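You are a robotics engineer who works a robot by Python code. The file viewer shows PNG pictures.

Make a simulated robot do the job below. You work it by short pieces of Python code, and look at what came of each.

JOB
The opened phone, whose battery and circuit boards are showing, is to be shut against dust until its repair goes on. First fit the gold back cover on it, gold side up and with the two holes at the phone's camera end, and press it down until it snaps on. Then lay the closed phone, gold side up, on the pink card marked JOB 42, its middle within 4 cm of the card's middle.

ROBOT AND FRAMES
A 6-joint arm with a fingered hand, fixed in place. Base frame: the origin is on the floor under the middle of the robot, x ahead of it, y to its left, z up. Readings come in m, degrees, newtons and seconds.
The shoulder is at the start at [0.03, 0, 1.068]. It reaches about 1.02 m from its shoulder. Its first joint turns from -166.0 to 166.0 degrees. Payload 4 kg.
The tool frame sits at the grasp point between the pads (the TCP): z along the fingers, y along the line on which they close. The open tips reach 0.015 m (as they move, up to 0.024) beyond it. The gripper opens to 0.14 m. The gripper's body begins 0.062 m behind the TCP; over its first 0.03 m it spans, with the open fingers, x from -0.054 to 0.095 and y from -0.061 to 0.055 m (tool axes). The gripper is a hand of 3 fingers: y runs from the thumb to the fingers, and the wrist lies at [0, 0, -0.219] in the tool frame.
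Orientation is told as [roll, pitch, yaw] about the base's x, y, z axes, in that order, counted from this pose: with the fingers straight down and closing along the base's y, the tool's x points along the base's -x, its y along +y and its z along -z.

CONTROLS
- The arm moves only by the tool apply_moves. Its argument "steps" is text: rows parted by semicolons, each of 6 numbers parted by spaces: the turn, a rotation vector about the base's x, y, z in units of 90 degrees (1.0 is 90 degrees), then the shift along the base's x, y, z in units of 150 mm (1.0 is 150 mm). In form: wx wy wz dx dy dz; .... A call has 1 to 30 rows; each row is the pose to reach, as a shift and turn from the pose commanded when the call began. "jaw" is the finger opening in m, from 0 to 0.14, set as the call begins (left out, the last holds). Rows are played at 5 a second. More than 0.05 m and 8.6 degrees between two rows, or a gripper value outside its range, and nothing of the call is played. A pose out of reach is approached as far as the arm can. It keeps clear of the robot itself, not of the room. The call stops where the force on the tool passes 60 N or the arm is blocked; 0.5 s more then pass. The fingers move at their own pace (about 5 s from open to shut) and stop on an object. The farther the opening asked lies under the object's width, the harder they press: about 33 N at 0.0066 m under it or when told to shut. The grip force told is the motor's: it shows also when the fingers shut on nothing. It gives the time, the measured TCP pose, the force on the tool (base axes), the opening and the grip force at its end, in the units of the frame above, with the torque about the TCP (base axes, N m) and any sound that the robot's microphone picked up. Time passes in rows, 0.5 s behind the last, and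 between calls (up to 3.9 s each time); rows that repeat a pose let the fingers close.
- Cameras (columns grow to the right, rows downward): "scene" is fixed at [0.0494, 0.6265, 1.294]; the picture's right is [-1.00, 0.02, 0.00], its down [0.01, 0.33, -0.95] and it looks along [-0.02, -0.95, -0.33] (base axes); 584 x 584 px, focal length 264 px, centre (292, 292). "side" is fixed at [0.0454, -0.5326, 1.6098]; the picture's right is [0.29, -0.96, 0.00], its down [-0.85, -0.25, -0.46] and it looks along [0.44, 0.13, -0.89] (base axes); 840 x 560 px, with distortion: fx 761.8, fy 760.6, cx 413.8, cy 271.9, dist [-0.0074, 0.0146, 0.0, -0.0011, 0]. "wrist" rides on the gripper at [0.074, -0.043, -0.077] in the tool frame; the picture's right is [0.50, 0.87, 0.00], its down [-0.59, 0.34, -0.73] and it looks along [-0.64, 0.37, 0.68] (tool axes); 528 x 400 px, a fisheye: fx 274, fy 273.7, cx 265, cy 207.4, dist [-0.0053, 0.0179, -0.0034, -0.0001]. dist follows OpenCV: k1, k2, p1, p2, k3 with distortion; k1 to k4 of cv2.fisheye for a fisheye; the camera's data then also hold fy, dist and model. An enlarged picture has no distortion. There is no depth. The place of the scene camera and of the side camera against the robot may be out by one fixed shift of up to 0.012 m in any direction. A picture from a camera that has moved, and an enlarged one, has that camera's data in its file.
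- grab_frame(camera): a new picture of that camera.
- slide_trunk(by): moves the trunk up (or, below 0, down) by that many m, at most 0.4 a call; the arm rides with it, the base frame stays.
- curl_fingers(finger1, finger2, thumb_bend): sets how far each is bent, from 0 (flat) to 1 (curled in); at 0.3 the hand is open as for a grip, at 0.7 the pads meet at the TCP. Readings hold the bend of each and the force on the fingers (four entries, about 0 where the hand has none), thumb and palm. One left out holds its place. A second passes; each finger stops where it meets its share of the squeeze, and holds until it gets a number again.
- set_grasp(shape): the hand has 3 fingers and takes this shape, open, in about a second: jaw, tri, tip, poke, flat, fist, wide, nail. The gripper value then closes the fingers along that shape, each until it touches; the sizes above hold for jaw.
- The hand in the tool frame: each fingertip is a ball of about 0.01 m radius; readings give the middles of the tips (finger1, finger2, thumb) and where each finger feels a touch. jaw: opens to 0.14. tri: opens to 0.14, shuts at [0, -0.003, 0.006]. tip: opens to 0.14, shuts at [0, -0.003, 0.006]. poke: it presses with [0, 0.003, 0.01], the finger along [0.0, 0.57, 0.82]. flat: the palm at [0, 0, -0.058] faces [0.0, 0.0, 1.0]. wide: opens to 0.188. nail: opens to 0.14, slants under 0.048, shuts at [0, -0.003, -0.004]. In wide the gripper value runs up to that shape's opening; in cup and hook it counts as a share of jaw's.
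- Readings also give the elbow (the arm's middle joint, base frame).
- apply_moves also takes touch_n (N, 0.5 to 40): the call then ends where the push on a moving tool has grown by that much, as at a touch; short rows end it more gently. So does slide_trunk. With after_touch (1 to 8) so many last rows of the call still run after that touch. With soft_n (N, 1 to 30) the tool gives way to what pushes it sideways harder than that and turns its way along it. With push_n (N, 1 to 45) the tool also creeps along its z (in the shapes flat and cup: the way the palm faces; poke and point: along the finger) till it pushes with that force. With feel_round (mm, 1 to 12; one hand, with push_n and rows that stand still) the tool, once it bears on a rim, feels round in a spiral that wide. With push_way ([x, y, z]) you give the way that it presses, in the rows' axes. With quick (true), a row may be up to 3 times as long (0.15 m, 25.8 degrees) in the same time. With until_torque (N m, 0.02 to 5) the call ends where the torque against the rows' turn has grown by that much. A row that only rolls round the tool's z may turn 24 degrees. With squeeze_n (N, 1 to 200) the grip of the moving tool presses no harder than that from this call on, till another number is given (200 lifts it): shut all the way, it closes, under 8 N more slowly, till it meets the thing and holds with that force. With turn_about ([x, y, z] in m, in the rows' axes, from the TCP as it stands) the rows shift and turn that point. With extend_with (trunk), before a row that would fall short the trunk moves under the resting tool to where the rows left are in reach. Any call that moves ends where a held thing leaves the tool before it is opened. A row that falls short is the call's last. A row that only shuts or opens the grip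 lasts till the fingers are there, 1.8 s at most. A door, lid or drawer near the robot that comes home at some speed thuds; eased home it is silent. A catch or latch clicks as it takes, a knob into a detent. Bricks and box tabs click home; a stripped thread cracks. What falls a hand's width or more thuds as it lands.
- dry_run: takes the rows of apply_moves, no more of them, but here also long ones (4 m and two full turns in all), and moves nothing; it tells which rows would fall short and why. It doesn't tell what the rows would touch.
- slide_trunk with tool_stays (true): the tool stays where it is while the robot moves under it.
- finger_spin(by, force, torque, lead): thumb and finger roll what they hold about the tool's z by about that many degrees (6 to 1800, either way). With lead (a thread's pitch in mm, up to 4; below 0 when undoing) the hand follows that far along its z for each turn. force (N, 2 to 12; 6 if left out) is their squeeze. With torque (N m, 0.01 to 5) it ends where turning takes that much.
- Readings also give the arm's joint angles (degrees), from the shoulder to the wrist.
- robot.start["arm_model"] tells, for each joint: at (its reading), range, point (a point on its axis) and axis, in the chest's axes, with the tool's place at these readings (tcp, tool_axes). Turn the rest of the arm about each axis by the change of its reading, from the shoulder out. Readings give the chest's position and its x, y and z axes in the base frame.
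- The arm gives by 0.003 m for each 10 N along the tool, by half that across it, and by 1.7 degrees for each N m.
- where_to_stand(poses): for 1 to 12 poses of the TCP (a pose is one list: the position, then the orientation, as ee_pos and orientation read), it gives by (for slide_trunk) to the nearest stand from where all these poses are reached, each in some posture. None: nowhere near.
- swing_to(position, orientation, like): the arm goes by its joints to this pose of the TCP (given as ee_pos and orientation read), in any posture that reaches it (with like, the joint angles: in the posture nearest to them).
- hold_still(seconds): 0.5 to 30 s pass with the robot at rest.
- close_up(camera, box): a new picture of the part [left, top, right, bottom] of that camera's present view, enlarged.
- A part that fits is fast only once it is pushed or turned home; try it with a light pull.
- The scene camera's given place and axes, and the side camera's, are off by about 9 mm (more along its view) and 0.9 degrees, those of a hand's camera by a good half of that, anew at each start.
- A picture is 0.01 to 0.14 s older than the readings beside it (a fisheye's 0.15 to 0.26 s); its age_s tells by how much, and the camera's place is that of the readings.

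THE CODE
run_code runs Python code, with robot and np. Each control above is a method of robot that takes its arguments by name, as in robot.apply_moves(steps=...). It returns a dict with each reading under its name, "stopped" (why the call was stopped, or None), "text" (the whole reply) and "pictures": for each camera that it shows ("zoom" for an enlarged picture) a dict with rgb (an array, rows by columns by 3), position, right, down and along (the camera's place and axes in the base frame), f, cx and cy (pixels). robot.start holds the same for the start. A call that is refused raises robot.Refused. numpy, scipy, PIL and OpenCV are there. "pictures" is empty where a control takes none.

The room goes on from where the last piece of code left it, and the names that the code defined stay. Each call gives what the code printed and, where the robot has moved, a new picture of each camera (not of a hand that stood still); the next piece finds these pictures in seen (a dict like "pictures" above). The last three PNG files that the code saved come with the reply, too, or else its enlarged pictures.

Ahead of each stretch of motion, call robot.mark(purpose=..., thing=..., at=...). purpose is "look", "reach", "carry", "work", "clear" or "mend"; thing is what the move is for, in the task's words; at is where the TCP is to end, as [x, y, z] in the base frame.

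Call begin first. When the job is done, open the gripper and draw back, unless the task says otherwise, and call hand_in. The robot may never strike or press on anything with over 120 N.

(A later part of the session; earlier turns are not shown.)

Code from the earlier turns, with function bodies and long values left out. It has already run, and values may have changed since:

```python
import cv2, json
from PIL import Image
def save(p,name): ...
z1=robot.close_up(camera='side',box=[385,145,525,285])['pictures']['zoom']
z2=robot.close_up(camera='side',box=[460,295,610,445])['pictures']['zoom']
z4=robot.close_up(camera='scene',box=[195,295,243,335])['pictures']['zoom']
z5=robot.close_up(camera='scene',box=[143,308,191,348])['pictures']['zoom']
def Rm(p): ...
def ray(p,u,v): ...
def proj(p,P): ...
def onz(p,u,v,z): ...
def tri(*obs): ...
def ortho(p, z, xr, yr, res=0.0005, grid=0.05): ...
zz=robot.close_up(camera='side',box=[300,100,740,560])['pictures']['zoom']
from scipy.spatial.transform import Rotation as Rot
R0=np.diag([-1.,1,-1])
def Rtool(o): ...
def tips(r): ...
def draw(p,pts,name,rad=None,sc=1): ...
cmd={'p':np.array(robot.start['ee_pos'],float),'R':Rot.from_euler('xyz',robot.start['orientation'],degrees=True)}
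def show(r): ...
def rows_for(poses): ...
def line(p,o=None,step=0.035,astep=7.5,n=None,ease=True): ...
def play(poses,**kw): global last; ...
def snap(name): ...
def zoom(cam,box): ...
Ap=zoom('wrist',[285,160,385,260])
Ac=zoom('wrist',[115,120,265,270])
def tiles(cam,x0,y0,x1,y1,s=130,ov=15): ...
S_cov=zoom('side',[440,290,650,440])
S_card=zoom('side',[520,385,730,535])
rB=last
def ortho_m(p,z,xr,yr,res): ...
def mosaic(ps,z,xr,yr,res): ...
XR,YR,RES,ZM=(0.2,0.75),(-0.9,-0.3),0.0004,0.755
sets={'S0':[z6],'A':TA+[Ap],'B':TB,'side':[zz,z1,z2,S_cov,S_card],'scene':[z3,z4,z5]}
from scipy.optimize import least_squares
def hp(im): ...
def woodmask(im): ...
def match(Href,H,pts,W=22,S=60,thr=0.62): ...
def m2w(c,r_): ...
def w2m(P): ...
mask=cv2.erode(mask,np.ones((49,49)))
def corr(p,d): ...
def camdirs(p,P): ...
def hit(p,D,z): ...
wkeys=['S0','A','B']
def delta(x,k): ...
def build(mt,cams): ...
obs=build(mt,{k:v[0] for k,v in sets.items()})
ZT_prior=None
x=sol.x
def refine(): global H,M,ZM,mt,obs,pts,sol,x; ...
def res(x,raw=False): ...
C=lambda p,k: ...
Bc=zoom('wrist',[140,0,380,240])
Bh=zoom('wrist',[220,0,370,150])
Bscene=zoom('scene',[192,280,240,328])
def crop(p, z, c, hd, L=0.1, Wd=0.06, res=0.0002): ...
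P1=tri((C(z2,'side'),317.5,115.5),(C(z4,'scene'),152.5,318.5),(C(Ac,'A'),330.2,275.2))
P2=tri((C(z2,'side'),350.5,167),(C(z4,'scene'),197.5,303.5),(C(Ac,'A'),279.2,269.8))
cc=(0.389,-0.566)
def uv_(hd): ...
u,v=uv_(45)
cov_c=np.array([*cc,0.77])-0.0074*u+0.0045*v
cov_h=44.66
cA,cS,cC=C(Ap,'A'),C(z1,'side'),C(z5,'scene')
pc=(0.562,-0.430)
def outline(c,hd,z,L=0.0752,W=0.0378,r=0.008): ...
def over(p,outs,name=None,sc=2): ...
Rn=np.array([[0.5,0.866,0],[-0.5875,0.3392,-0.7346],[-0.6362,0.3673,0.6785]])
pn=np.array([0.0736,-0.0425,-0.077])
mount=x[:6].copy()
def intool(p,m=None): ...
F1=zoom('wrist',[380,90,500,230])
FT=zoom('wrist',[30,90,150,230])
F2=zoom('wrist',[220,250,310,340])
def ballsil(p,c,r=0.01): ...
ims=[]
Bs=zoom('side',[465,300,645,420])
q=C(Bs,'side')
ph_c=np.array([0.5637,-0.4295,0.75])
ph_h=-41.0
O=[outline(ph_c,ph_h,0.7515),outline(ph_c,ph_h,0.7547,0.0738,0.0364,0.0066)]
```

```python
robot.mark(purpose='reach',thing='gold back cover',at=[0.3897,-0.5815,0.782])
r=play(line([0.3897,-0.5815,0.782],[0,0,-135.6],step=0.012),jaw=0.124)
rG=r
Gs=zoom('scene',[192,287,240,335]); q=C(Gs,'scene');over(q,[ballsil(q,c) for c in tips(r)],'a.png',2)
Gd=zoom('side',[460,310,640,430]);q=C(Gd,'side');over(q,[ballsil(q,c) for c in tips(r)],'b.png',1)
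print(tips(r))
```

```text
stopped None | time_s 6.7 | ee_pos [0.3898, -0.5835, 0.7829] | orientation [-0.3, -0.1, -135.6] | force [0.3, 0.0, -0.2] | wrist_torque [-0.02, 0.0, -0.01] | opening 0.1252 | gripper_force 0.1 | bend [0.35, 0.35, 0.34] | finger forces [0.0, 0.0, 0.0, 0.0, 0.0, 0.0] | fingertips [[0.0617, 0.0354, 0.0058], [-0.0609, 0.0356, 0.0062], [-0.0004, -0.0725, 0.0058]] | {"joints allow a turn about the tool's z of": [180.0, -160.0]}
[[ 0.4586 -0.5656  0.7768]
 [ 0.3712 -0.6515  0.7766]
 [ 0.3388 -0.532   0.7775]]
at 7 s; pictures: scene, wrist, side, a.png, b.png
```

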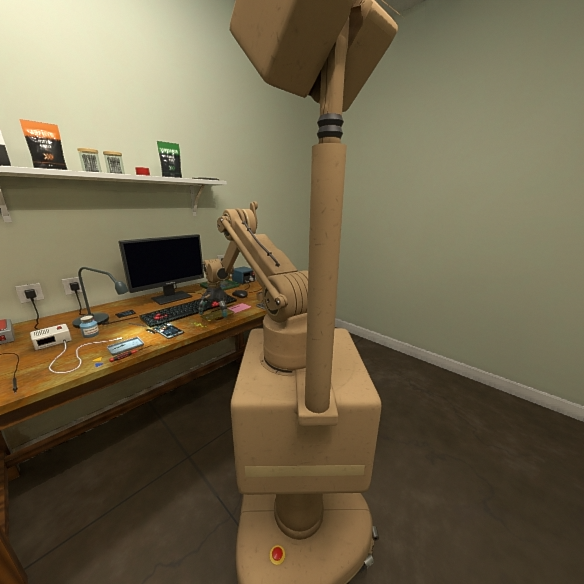

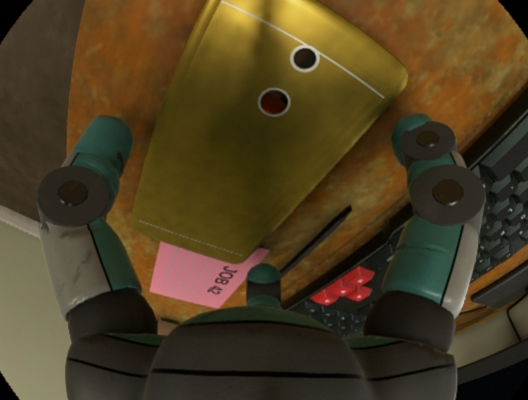

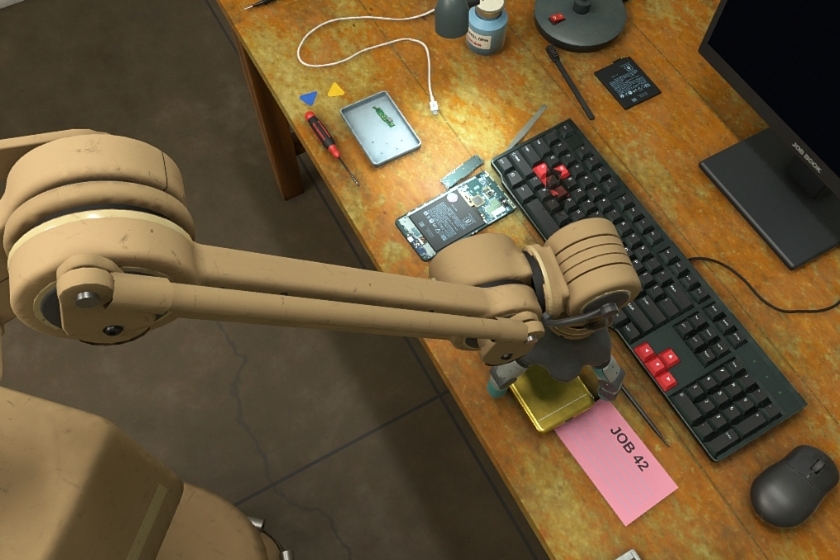

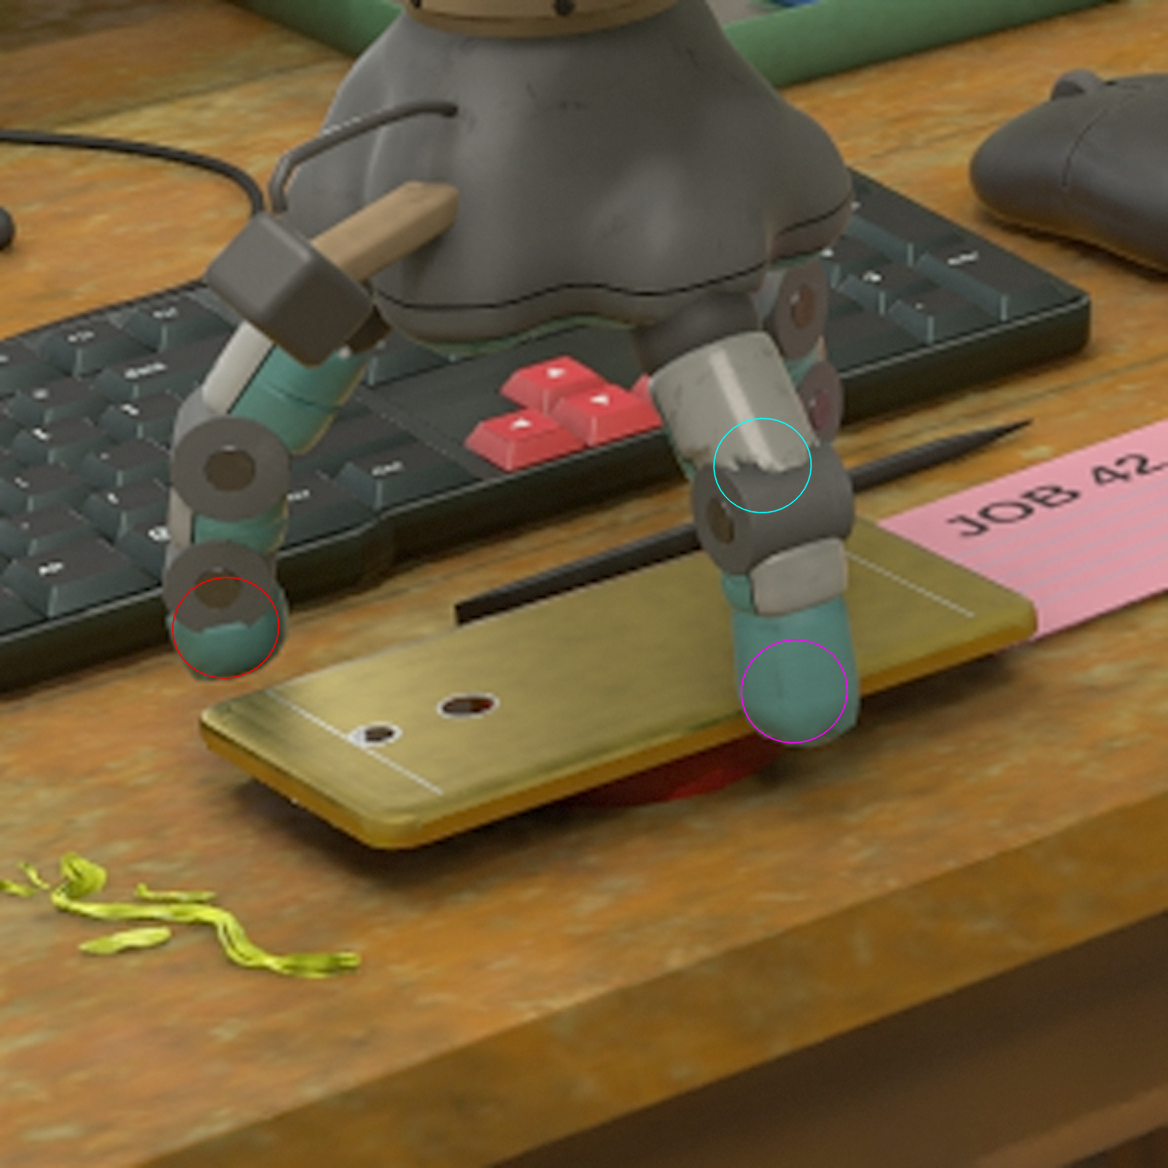

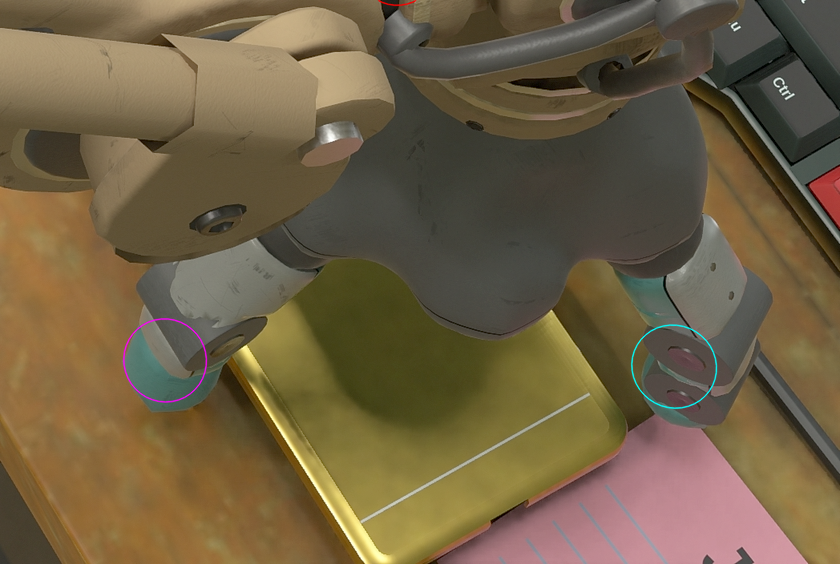

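View /workdir/runs/start0/c.png

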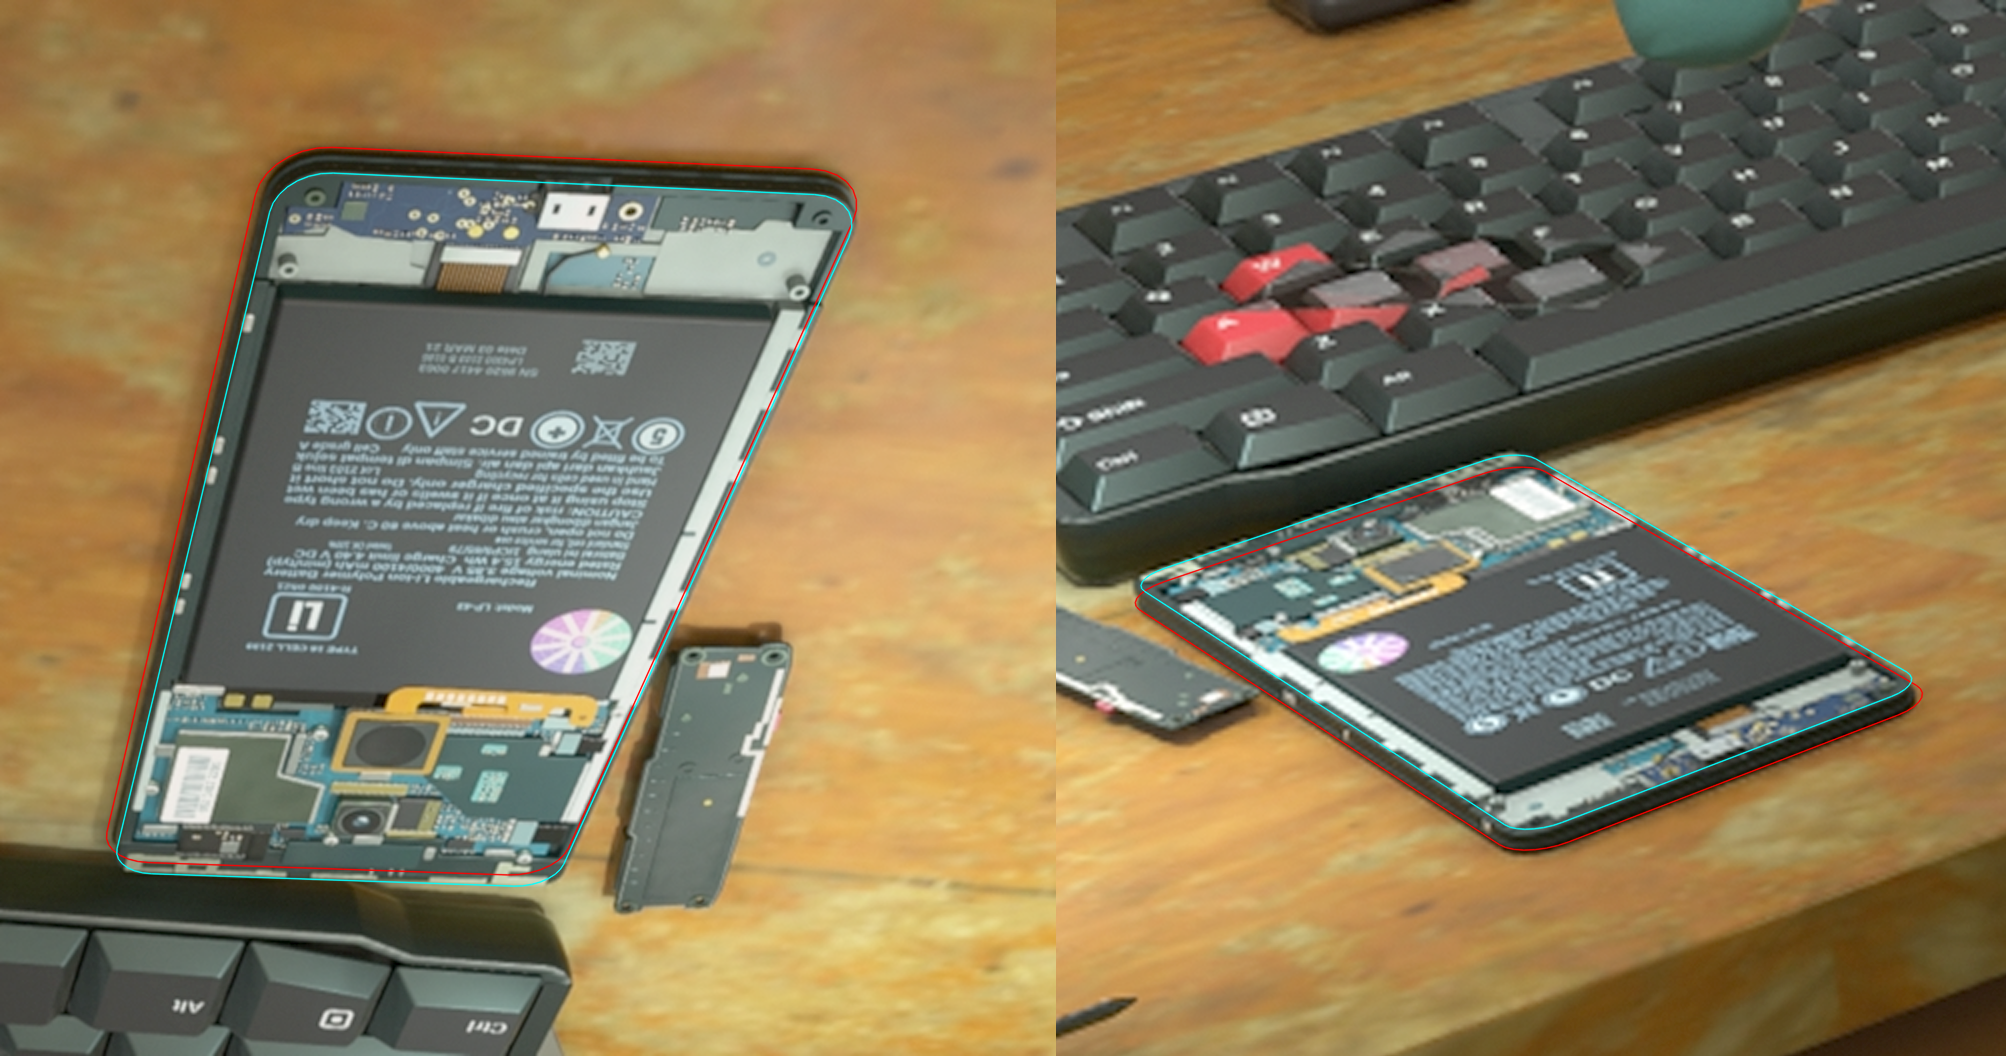

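```python
from scipy.ndimage import map_coordinates
ph_c=np.array([0.5638,-0.4292,0.75])
geo=np.array([0.0597,0.0353,0.0552,0.0055,0.0045])
def model(g=None):
    g=geo if g is None else g
    P=[];N=[]
    for s in (1,-1):
        for b in np.linspace(-0.031,0.031,32):
            if s==1 and abs(b)<0.006: continue
            P.append([s*g[0],b,0]);N.append([1,0,0])
    for c,r_ in ((g[1],g[3]),(g[2],g[4])):
        for t in np.linspace(0,2*np.pi,28,endpoint=False):
            if c>0.05 and np.cos(t)>0.4: continue
            P.append([c+r_*np.cos(t),r_*np.sin(t),0]);N.append([np.cos(t),np.sin(t),0])
    return np.array(P),np.array(N,float)
def ridge(p,R,t,S):
    P,N=model(); s=np.linspace(-S,S,61); h,w=p['rgb'].shape[:2]
    Q=(P[:,None]+s[None,:,None]*N[:,None]).reshape(-1,3)@R.T+t
    uv=proj(p,Q).reshape(len(P),len(s),2)
    I=map_coordinates(cv2.GaussianBlur(p['rgb'][...,2].astype(np.float32),(0,0),0.8),[uv[...,1]-.5,uv[...,0]-.5],order=1)
    ok=(uv[...,0].min(1)>2)&(uv[...,1].min(1)>2)&(uv[...,0].max(1)<w-2)&(uv[...,1].max(1)<h-2)
    base=np.maximum(I[:,:4].mean(1),I[:,-4:].mean(1)); ok&=I.max(1)-base>12
    W=np.clip(I-(base+0.5*(I.max(1)-base))[:,None],0,None)+1e-9
    m=(W[...,None]*uv).sum(1)/W.sum(1)[:,None]
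    idx=np.where(ok)[0]
    return idx,np.array([ray(p,*m[i])[1] for i in idx]).reshape(-1,3),np.array(p['position'])
def fitcover(ps,R,t,Ss=(0.003,0.002,0.0015,0.0015),freegeo=False):
    global geo
    for S in Ss:
        ob=[ridge(p,R,t,S) for p in ps]
        def f(y):
            P,N=model(geo+y[6:] if freegeo else None)
            R2=R@Rot.from_rotvec(y[:3]).as_matrix();t2=t+y[3:6];e=[]
            for idx,D,o in ob:
                o2=R2.T@(o-t2);D2=D@R2;X=o2-D2*(o2[2]/D2[:,2])[:,None]; e.append(((X-P[idx])*N[idx]).sum(1))
            return np.concatenate(e)*1000
        s=least_squares(f,np.zeros(11 if freegeo else 6),loss='soft_l1',f_scale=0.1,x_scale=0.001)
        R=R@Rot.from_rotvec(s.x[:3]).as_matrix();t=t+s.x[3:6]
        if freegeo: geo=geo+s.x[6:]
    print('n',[len(o[0]) for o in ob],'med mm',np.median(np.abs(s.fun)).round(3),'t',t,'rpy',Rot.from_matrix(R).as_euler('xyz',degrees=True))
    return R,t
Rz=lambda a: Rot.from_euler('z',a,degrees=True).as_matrix()
Rc,tc=fitcover([C(S_cov,'side'),C(Bc,'B'),C(Bh,'B'),C(Ac,'A')],Rz(cov_h),cov_c,freegeo=True);print(geo)
def covzooms(): return [zoom('wrist',[215,0,395,180]),zoom('wrist',[120,160,270,310])]
Z=covzooms(); Rt=Rtool(rG['orientation'])
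Rct,tct=fitcover([intool(p) for p in Z],Rt.T@Rc,Rt.T@(tc-rG['ee_pos']),Ss=(0.005,0.004,0.003,0.002,0.0015))
print('tips in cover frame',(np.array(rG['fingertips'])-tct)@Rct)
print('by readings',(tips(rG)-tc)@Rc)
Rw=Rc@Rct.T;print('tool',tc-Rw@tct,Rot.from_matrix(Rw@R0).as_euler('xyz',degrees=True))
```

```text
n [103, 103, 71, 73] med mm 0.05 t [ 0.3803 -0.5679  0.7697] rpy [ 0.0609 -0.0118 44.5011]
[0.0598 0.0354 0.0553 0.0055 0.0044]
n [71, 32] med mm 0.034 t [ 0.0062 -0.0188  0.014 ] rpy [179.6806   0.0692  -0.6489]
tips in cover frame [[ 0.0549 -0.0549  0.0078]
 [-0.0677 -0.0537  0.0075]
 [-0.006   0.0537  0.0085]]
by readings [[ 0.0575 -0.0533  0.0071]
 [-0.0651 -0.0533  0.007 ]
 [-0.0044  0.0547  0.0077]]
tool [ 0.3889 -0.5858  0.7836] [  -0.3797   -0.0617 -136.1473]
at 7 s; pictures: 075_zoom.png, 076_zoom.png
```

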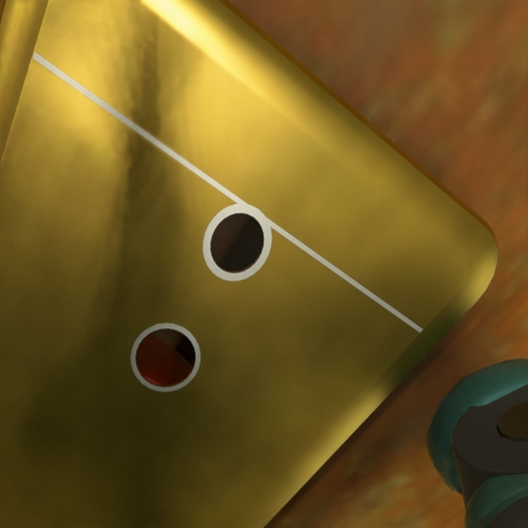

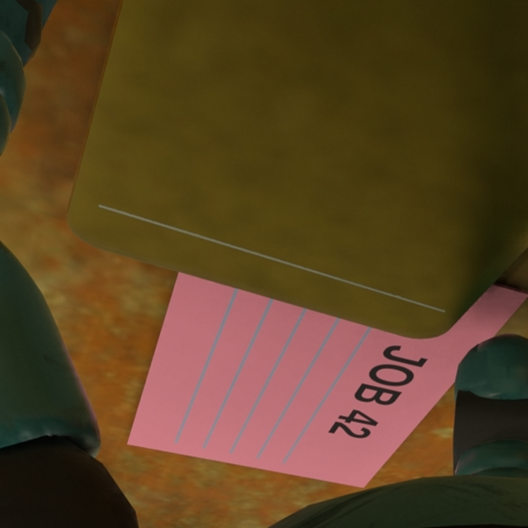

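```python
u,v=uv_(44.5)
tgt=cmd['p']+0.001*u+0.002*v+[0,0,-0.0086]
robot.mark(purpose='reach',thing='gold back cover',at=[float(a) for a in tgt])
r=play(line(tgt,[0,0,-135.4],n=2))
r=play(line(tgt,n=5),jaw=0.09,squeeze_n=10)
print(r['text'])
Gs=zoom('scene',[192,287,240,335]); q=C(Gs,'scene');over(q,[ballsil(q,c) for c in tips(r)],'a.png',2)
Z=covzooms()
Rct,tct=fitcover([intool(p) for p in Z],Rct,tct+[-0.001,0.002,-0.0086],Ss=(0.005,0.004,0.003,0.002,0.0015))
print('tips in cover frame',(np.array(r['fingertips'])-tct)@Rct)
```

```text
stopped None | time_s 7.5 | ee_pos [0.3907, -0.5812, 0.7737] | orientation [-0.3, -0.1, -135.6] | force [0.8, -0.1, 0.7] | wrist_torque [0.02, 0.02, -0.02] | opening 0.1254 | gripper_force 0.0 | bend [0.35, 0.35, 0.34] | finger forces [0.1, 0.0, 0.0, 0.0, 0.0, 0.0] | fingertips [[0.0617, 0.0354, 0.0058], [-0.0627, 0.036, 0.0058], [-0.0004, -0.0725, 0.0058]] | {"joints allow a turn about the tool's z of": [180.0, -160.0]}
stopped None | time_s 9.6 | ee_pos [0.3907, -0.5811, 0.7739] | orientation [-0.3, -0.1, -135.6] | force [0.7, 0.8, 0.3] | wrist_torque [-0.01, 0.0, -0.02] | opening 0.1042 | gripper_force 10.3 | bend [0.42, 0.42, 0.39] | finger forces [5.6, 6.0, 0.1, 0.0, 11.4, 0.0] | fingertips [[0.0507, 0.0308, 0.006], [-0.0508, 0.0295, 0.0061], [0.001, -0.0634, 0.0066]] | {'mean force': [-0.11, -0.18, 0.05], 'touch': [[0.0515, 0.0212, 0.0061], [-0.0519, 0.0213, 0.0057], [0.0001, -0.0558, 0.0067]], "joints allow a turn about the tool's z of": [180.0, -160.0]}
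time_s: 9.6
ee_pos: [0.3907, -0.5811, 0.7739]
orientation: [-0.3, -0.1, -135.6]
force: [0.7, 0.8, 0.3]
mean force: [-0.11, -0.18, 0.05]
wrist_torque: [-0.01, 0.0, -0.02]
opening: 0.1042
gripper_force: 10.3
shape: jaw
bend: [0.42, 0.42, 0.39]
finger forces: [5.6, 6.0, 0.1, 0.0, 11.4, 0.0]
fingertips: [[0.0507, 0.0308, 0.006], [-0.0508, 0.0295, 0.0061], [0.001, -0.0634, 0.0066]]
touch: [[0.0515, 0.0212, 0.0061], [-0.0519, 0.0213, 0.0057], [0.0001, -0.0558, 0.0067]]
joint angles: [58.2, 66.0, 0.0, 131.5, -0.1, 90.2, -12.5]
elbow: [0.2061, -0.2829, 1.2166]
joints allow a turn about the tool's z of: [180.0, -160.0]
trunk travel left (down, up): [-0.067, 0.523]
chest position: [0.0008, 0.0009, 1.0696]
chest axes: [[1.0, 0.0, -0.0002], [0.0, 1.0, 0.0002], [0.0002, -0.0002, 1.0]]
n [71, 32] med mm 0.035 t [ 0.0041 -0.018   0.005 ] rpy [179.9884   0.1896   0.0982]
tips in cover frame [[ 0.0466 -0.0487 -0.0012]
 [-0.0549 -0.0476 -0.001 ]
 [-0.0032  0.0454 -0.0016]]
at 10 s; pictures: scene, wrist, side, a.png
```

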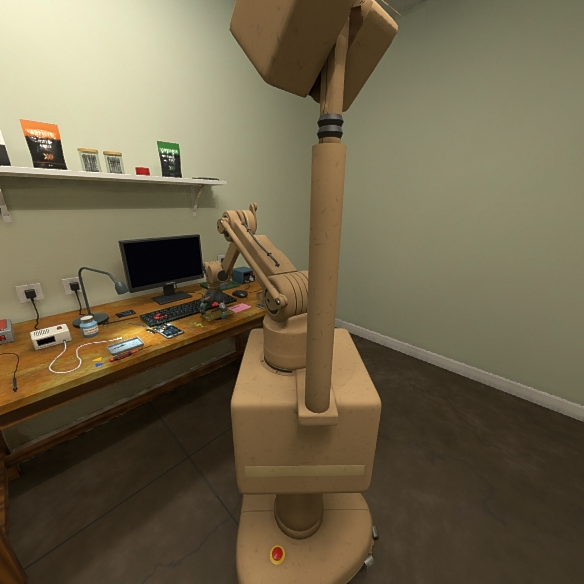

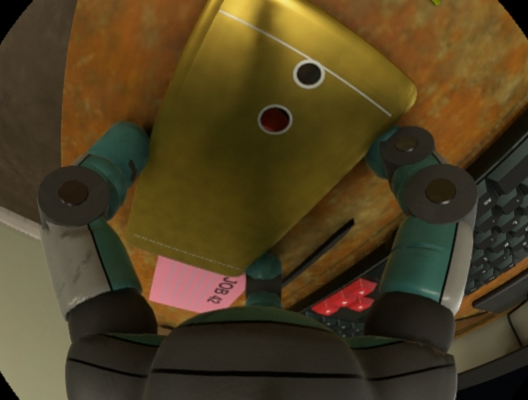

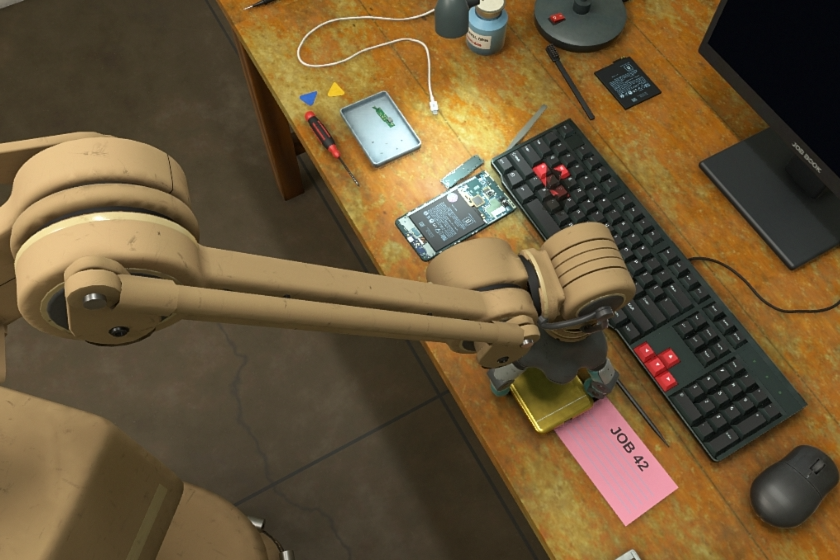

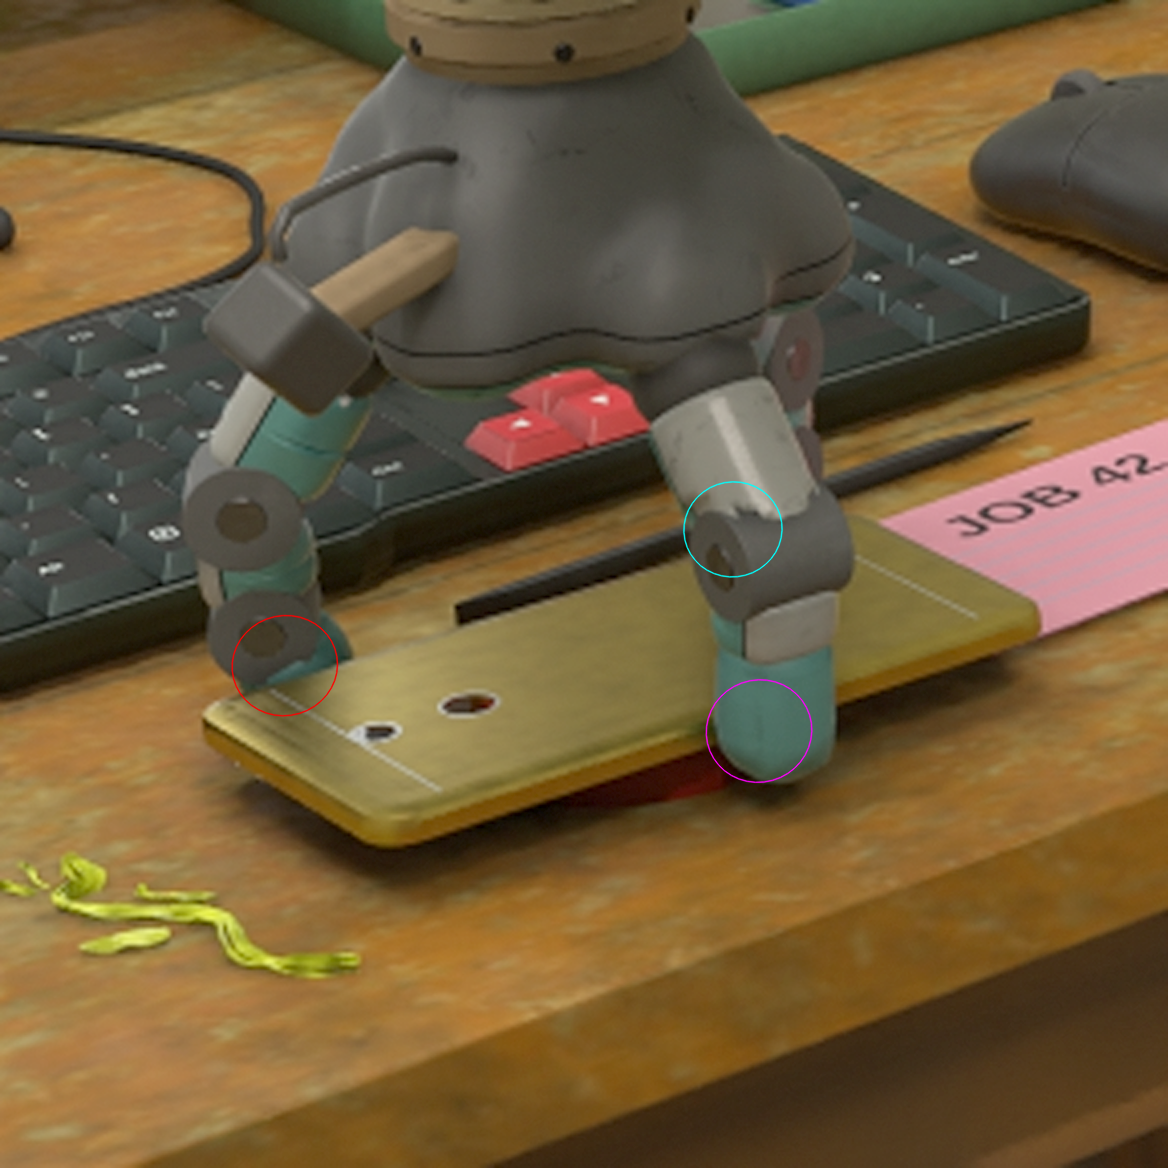

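```python
def arc(p1,yaw0,yaw1,h,n):
    p0=cmd['p'].copy();p1=np.array(p1,float)
    B=[p0,np.array([p0[0],p0[1],h]),np.array([p0[0],p0[1],h]),np.array([p1[0],p1[1],h]),np.array([p1[0],p1[1],h]),p1]
    from math import comb
    out=[]
    for k in range(1,n+1):
        t=k/n; t=0.35*t+0.65*(3*t*t-2*t**3)
        w=[comb(5,i)*t**i*(1-t)**(5-i) for i in range(6)]
        out.append((sum(a*b for a,b in zip(w,B)),Rot.from_euler('z',yaw0+(yaw1-yaw0)*sum(w[3:]),degrees=True)))
    return out
def chk(ps):
    q=[(cmd['p'],cmd['R'])]+ps
    return max(np.linalg.norm(a[0]-b[0]) for a,b in zip(q,q[1:])),max(np.degrees((a[1]*b[1].inv()).magnitude()) for a,b in zip(q,q[1:]))
Sph=zoom('side',[370,120,550,240]); Sph2=zoom('side',[330,150,510,290])
ps=arc([0.546,-0.435,0.785],-135.4,-221,0.825,26);print(chk(ps),np.array([p for p,_ in ps])[::3])
robot.mark(purpose='carry',thing='gold back cover',at=[0.549,-0.439,0.767])
r=play(ps)
Z=covzooms()
Rct,tct=fitcover([intool(p) for p in Z],Rct,tct,Ss=(0.005,0.004,0.003,0.002,0.0015))
Hs=zoom('scene',[140,296,192,348]); over(C(Hs,'scene'),[],'a.png',2)
```

```text
(np.float64(0.020215812969825924), np.float64(8.111230894029196)) [[ 0.389  -0.5794  0.7775]
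 [ 0.3902 -0.5783  0.7937]
 [ 0.3994 -0.5698  0.8091]
 [ 0.4257 -0.5456  0.8188]
 [ 0.4675 -0.5072  0.8221]
 [ 0.5093 -0.4688  0.8201]
 [ 0.5356 -0.4445  0.8127]
 [ 0.5448 -0.4361  0.8008]
 [ 0.546  -0.435   0.7882]]
stopped None | time_s 15.3 | ee_pos [0.5464, -0.435, 0.7851] | orientation [0.1, -0.1, 138.8] | force [-0.2, 0.5, -0.2] | wrist_torque [0.01, 0.0, -0.01] | opening 0.1016 | gripper_force 9.6 | bend [0.43, 0.43, 0.4] | finger forces [5.5, 6.7, 0.1, 0.1, 12.4, 0.0] | fingertips [[0.0502, 0.0291, 0.0055], [-0.0512, 0.0284, 0.0064], [-0.0004, -0.0643, 0.0048]] | {'touch': [[0.0504, 0.0216, 0.0057], [-0.05, 0.0206, 0.006], [0.0004, -0.0567, 0.0054]], "joints allow a turn about the tool's z of": [80.0, -260.0]}
n [71, 32] med mm 0.035 t [ 0.0046 -0.0184  0.0047] rpy [-179.7711    0.1488   -0.2457]
at 15 s; pictures: scene, wrist, side, a.png
```

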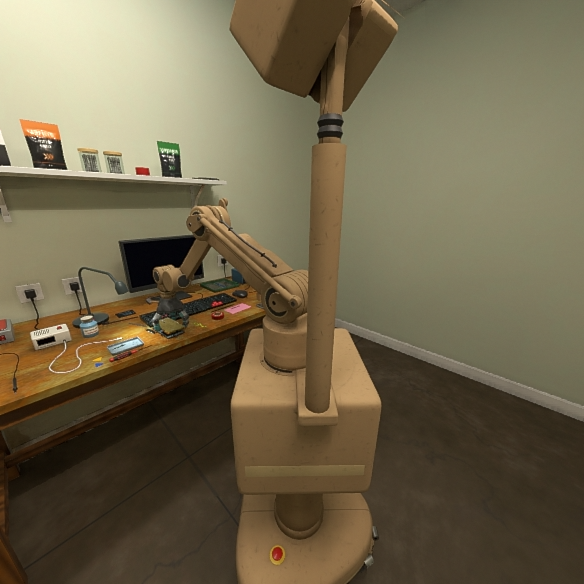

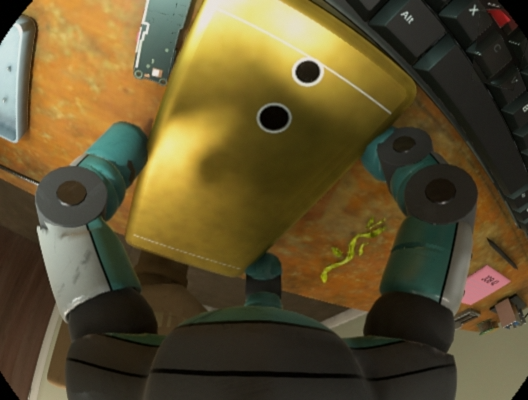

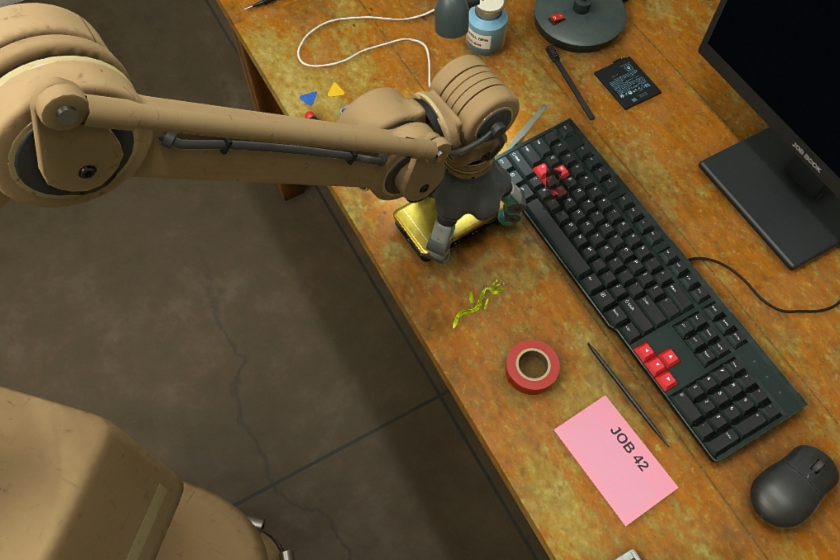

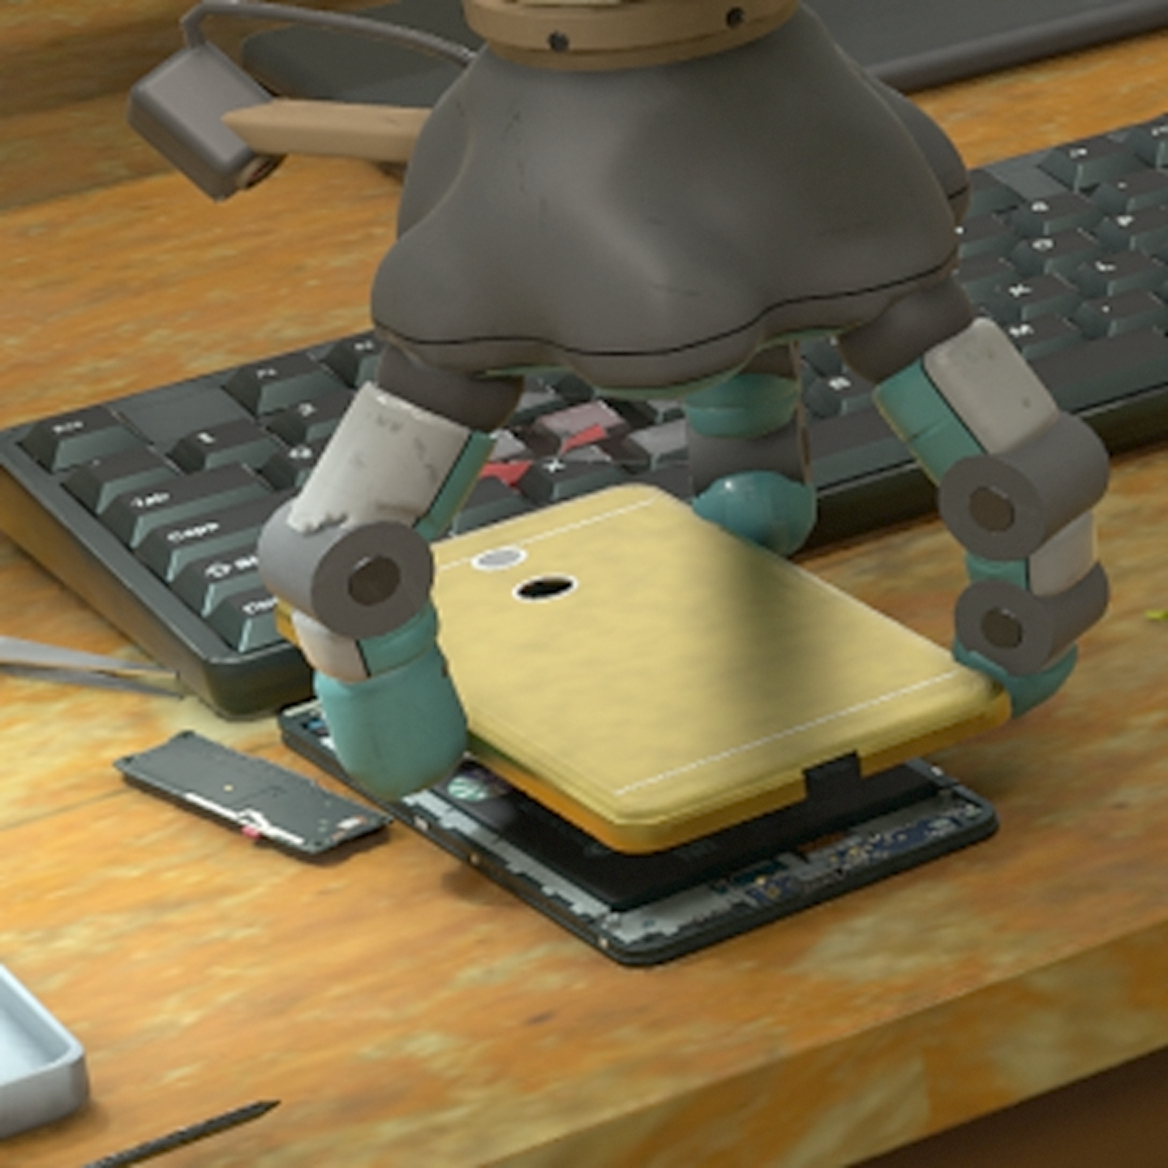

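```python
Mref=mosaic([C(p,'side') for p in [zz,z1,z2,S_card]],ZM,XR,YR,RES); Href=hp(Mref)
mk=mask.copy()
ptsL=cv2.goodFeaturesToTrack(Href[...,1].copy(),1500,0.0001,12,mask=mk,blockSize=15)[:,0].astype(int)
dloc=x[:6].copy()
def localize(T,d0):
    d=d0.copy()
    for S in (40,12,8):
        cs=[corr(p,d) for p in T]; Mw=mosaic(cs,ZM,XR,YR,RES)
        m=match(Href,hp(Mw),ptsL,S=S,thr=0.65); idx=list(m)
        Pw=np.array([m2w(*ptsL[i]) for i in idx]); D=camdirs(cs[0],np.array([m2w(*m[i]) for i in idx]))
        s=least_squares(lambda y:(hit(corr(T[0],y),D,ZM)-Pw)[:,:2].ravel()*1000,d,loss='cauchy',f_scale=0.2,x_scale=0.001); d=s.x
    print('loc',len(idx),np.median(np.abs(s.fun)).round(3),np.degrees(d[:3]),d[3:])
    return d
def where_cover(R,t):
    global dloc
    T=tiles('wrist',20,0,500,310,160); dloc=localize(T,dloc)
    Z=covzooms(); Rr,tr=fitcover([intool(p) for p in Z],R,t,Ss=(0.005,0.004,0.003,0.002,0.0015))
    a,b=intool(Z[0]),corr(Z[0],dloc); Rw=Rm(b).T@Rm(a); tw=b['position']-Rw@a['position']
    Rc,tc=Rw@Rr,Rw@tr+tw
    print('tool',tw,Rot.from_matrix(Rw@R0).as_euler('xyz',degrees=True))
    print('cover in phone frame',Rz(ph_h).T@(tc-ph_c),Rot.from_matrix(Rz(ph_h).T@Rc).as_euler('xyz',degrees=True))
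    return Rr,tr,Rc,tc
Rct,tct,Rc,tc=where_cover(Rct,tct)
def covout(Rc,tc): return [outline((0,0),0,z)@Rc.T+tc for z in (-0.0068,-0.0018)]+[np.array([[-geo[0],-.0333,0],[-geo[0],.0333,0]])@Rc.T+tc]
def checkpics(Rc,tc):
    Hs=zoom('scene',[143,305,191,353]); Hd=zoom('side',[385,178,525,272])
    O=covout(Rc,tc)+[outline(ph_c,ph_h,0.7515)]
    over(C(Hs,'scene'),O,'a.png',2);over(C(Hd,'side'),O,'b.png',2); return Hs,Hd
Hs,Hd=checkpics(Rc,tc)
```

```text
loc 121 0.079 [ 0.2521 -0.715   0.2425] [ 0.0069 -0.0004 -0.0046]
n [71, 32] med mm 0.036 t [ 0.0046 -0.0184  0.0047] rpy [-179.7735    0.1498   -0.2476]
tool [ 0.5463 -0.4402  0.7856] [ -0.14    -0.0321 138.2472]
cover in phone frame [-0.0011 -0.0014  0.0309] [ 0.3666 -0.1183 -0.5055]
at 15 s; pictures: a.png, b.png
```

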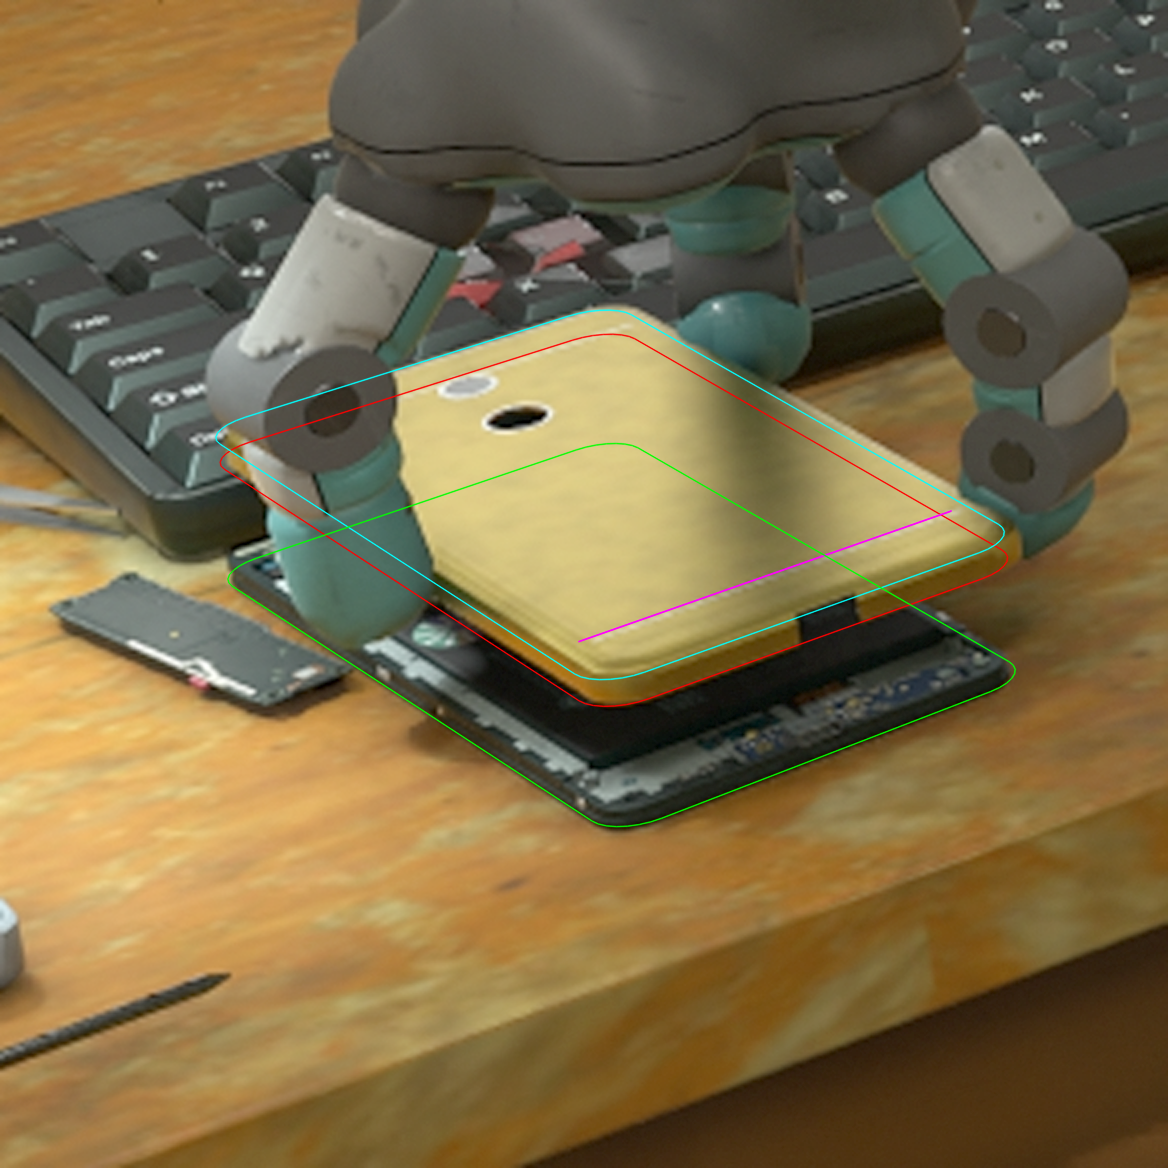

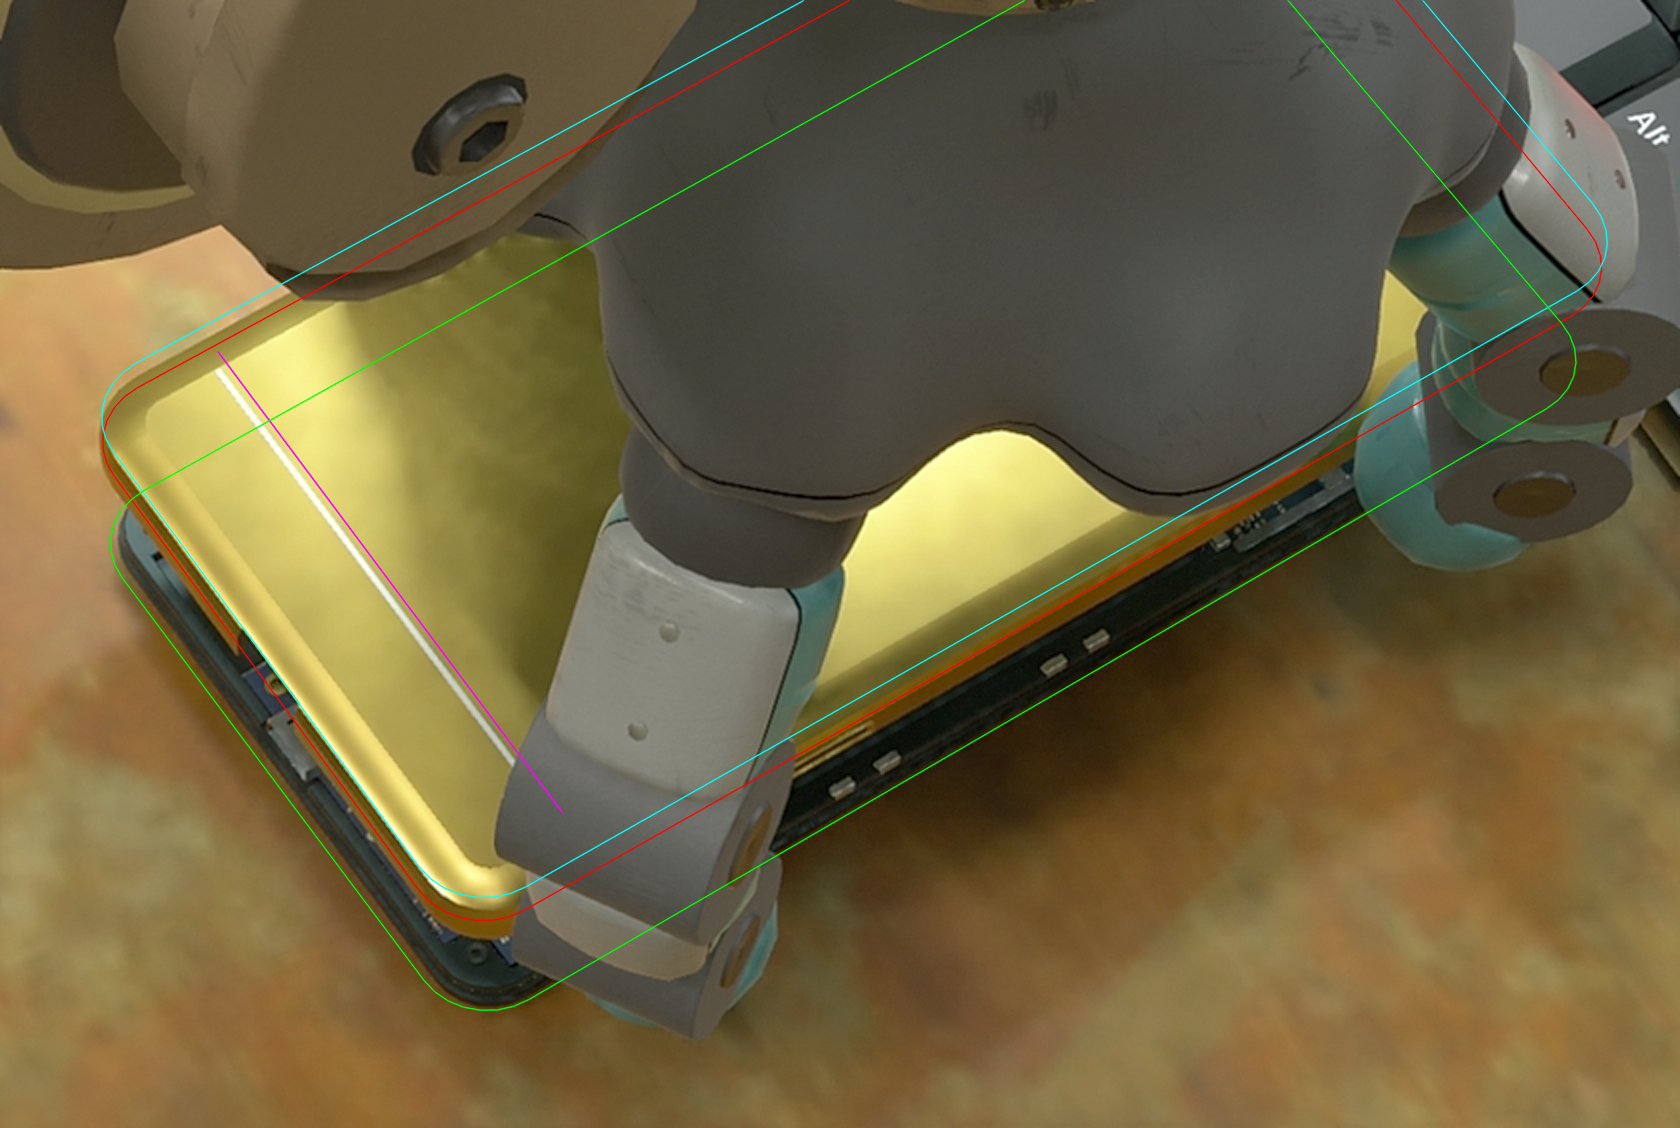

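```python
T=tiles('wrist',20,0,500,310,160); Z=covzooms()
print(np.array([np.r_[p['position'],p['right']] for p in T+Z]).std(0), T[0]['position'])
cs=[corr(p,dloc) for p in T]; Mw=mosaic(cs,ZM,XR,YR,RES); m=match(Href,hp(Mw),ptsL,S=12,thr=0.6)
a=Mw.copy();b=Mref.copy()
for i,q in m.items():
    cv2.circle(a,tuple(ptsL[i]),2,(255,255,255),1); cv2.line(a,tuple(ptsL[i]),tuple((ptsL[i]+10*(np.array(q)-ptsL[i])).astype(int)),(0,255,255),1)
Image.fromarray(np.hstack([a[150:950,:800],b[150:950,:800]])).save('a.png')
R2,t2=fitcover([C(Hs,'scene'),C(Hd,'side')],Rc,tc+[-0.002,0,0])
print(Rz(ph_h).T@(t2-ph_c))
```

```text
[0. 0. 0. 0. 0. 0.] [ 0.6308 -0.4519  0.8609]
n [61, 28] med mm 0.043 t [ 0.5605 -0.4295  0.7809] rpy [  0.2261  -0.1191 -41.4657]
[-0.0023 -0.0024  0.0309]
at 15 s; pictures: a.png
```

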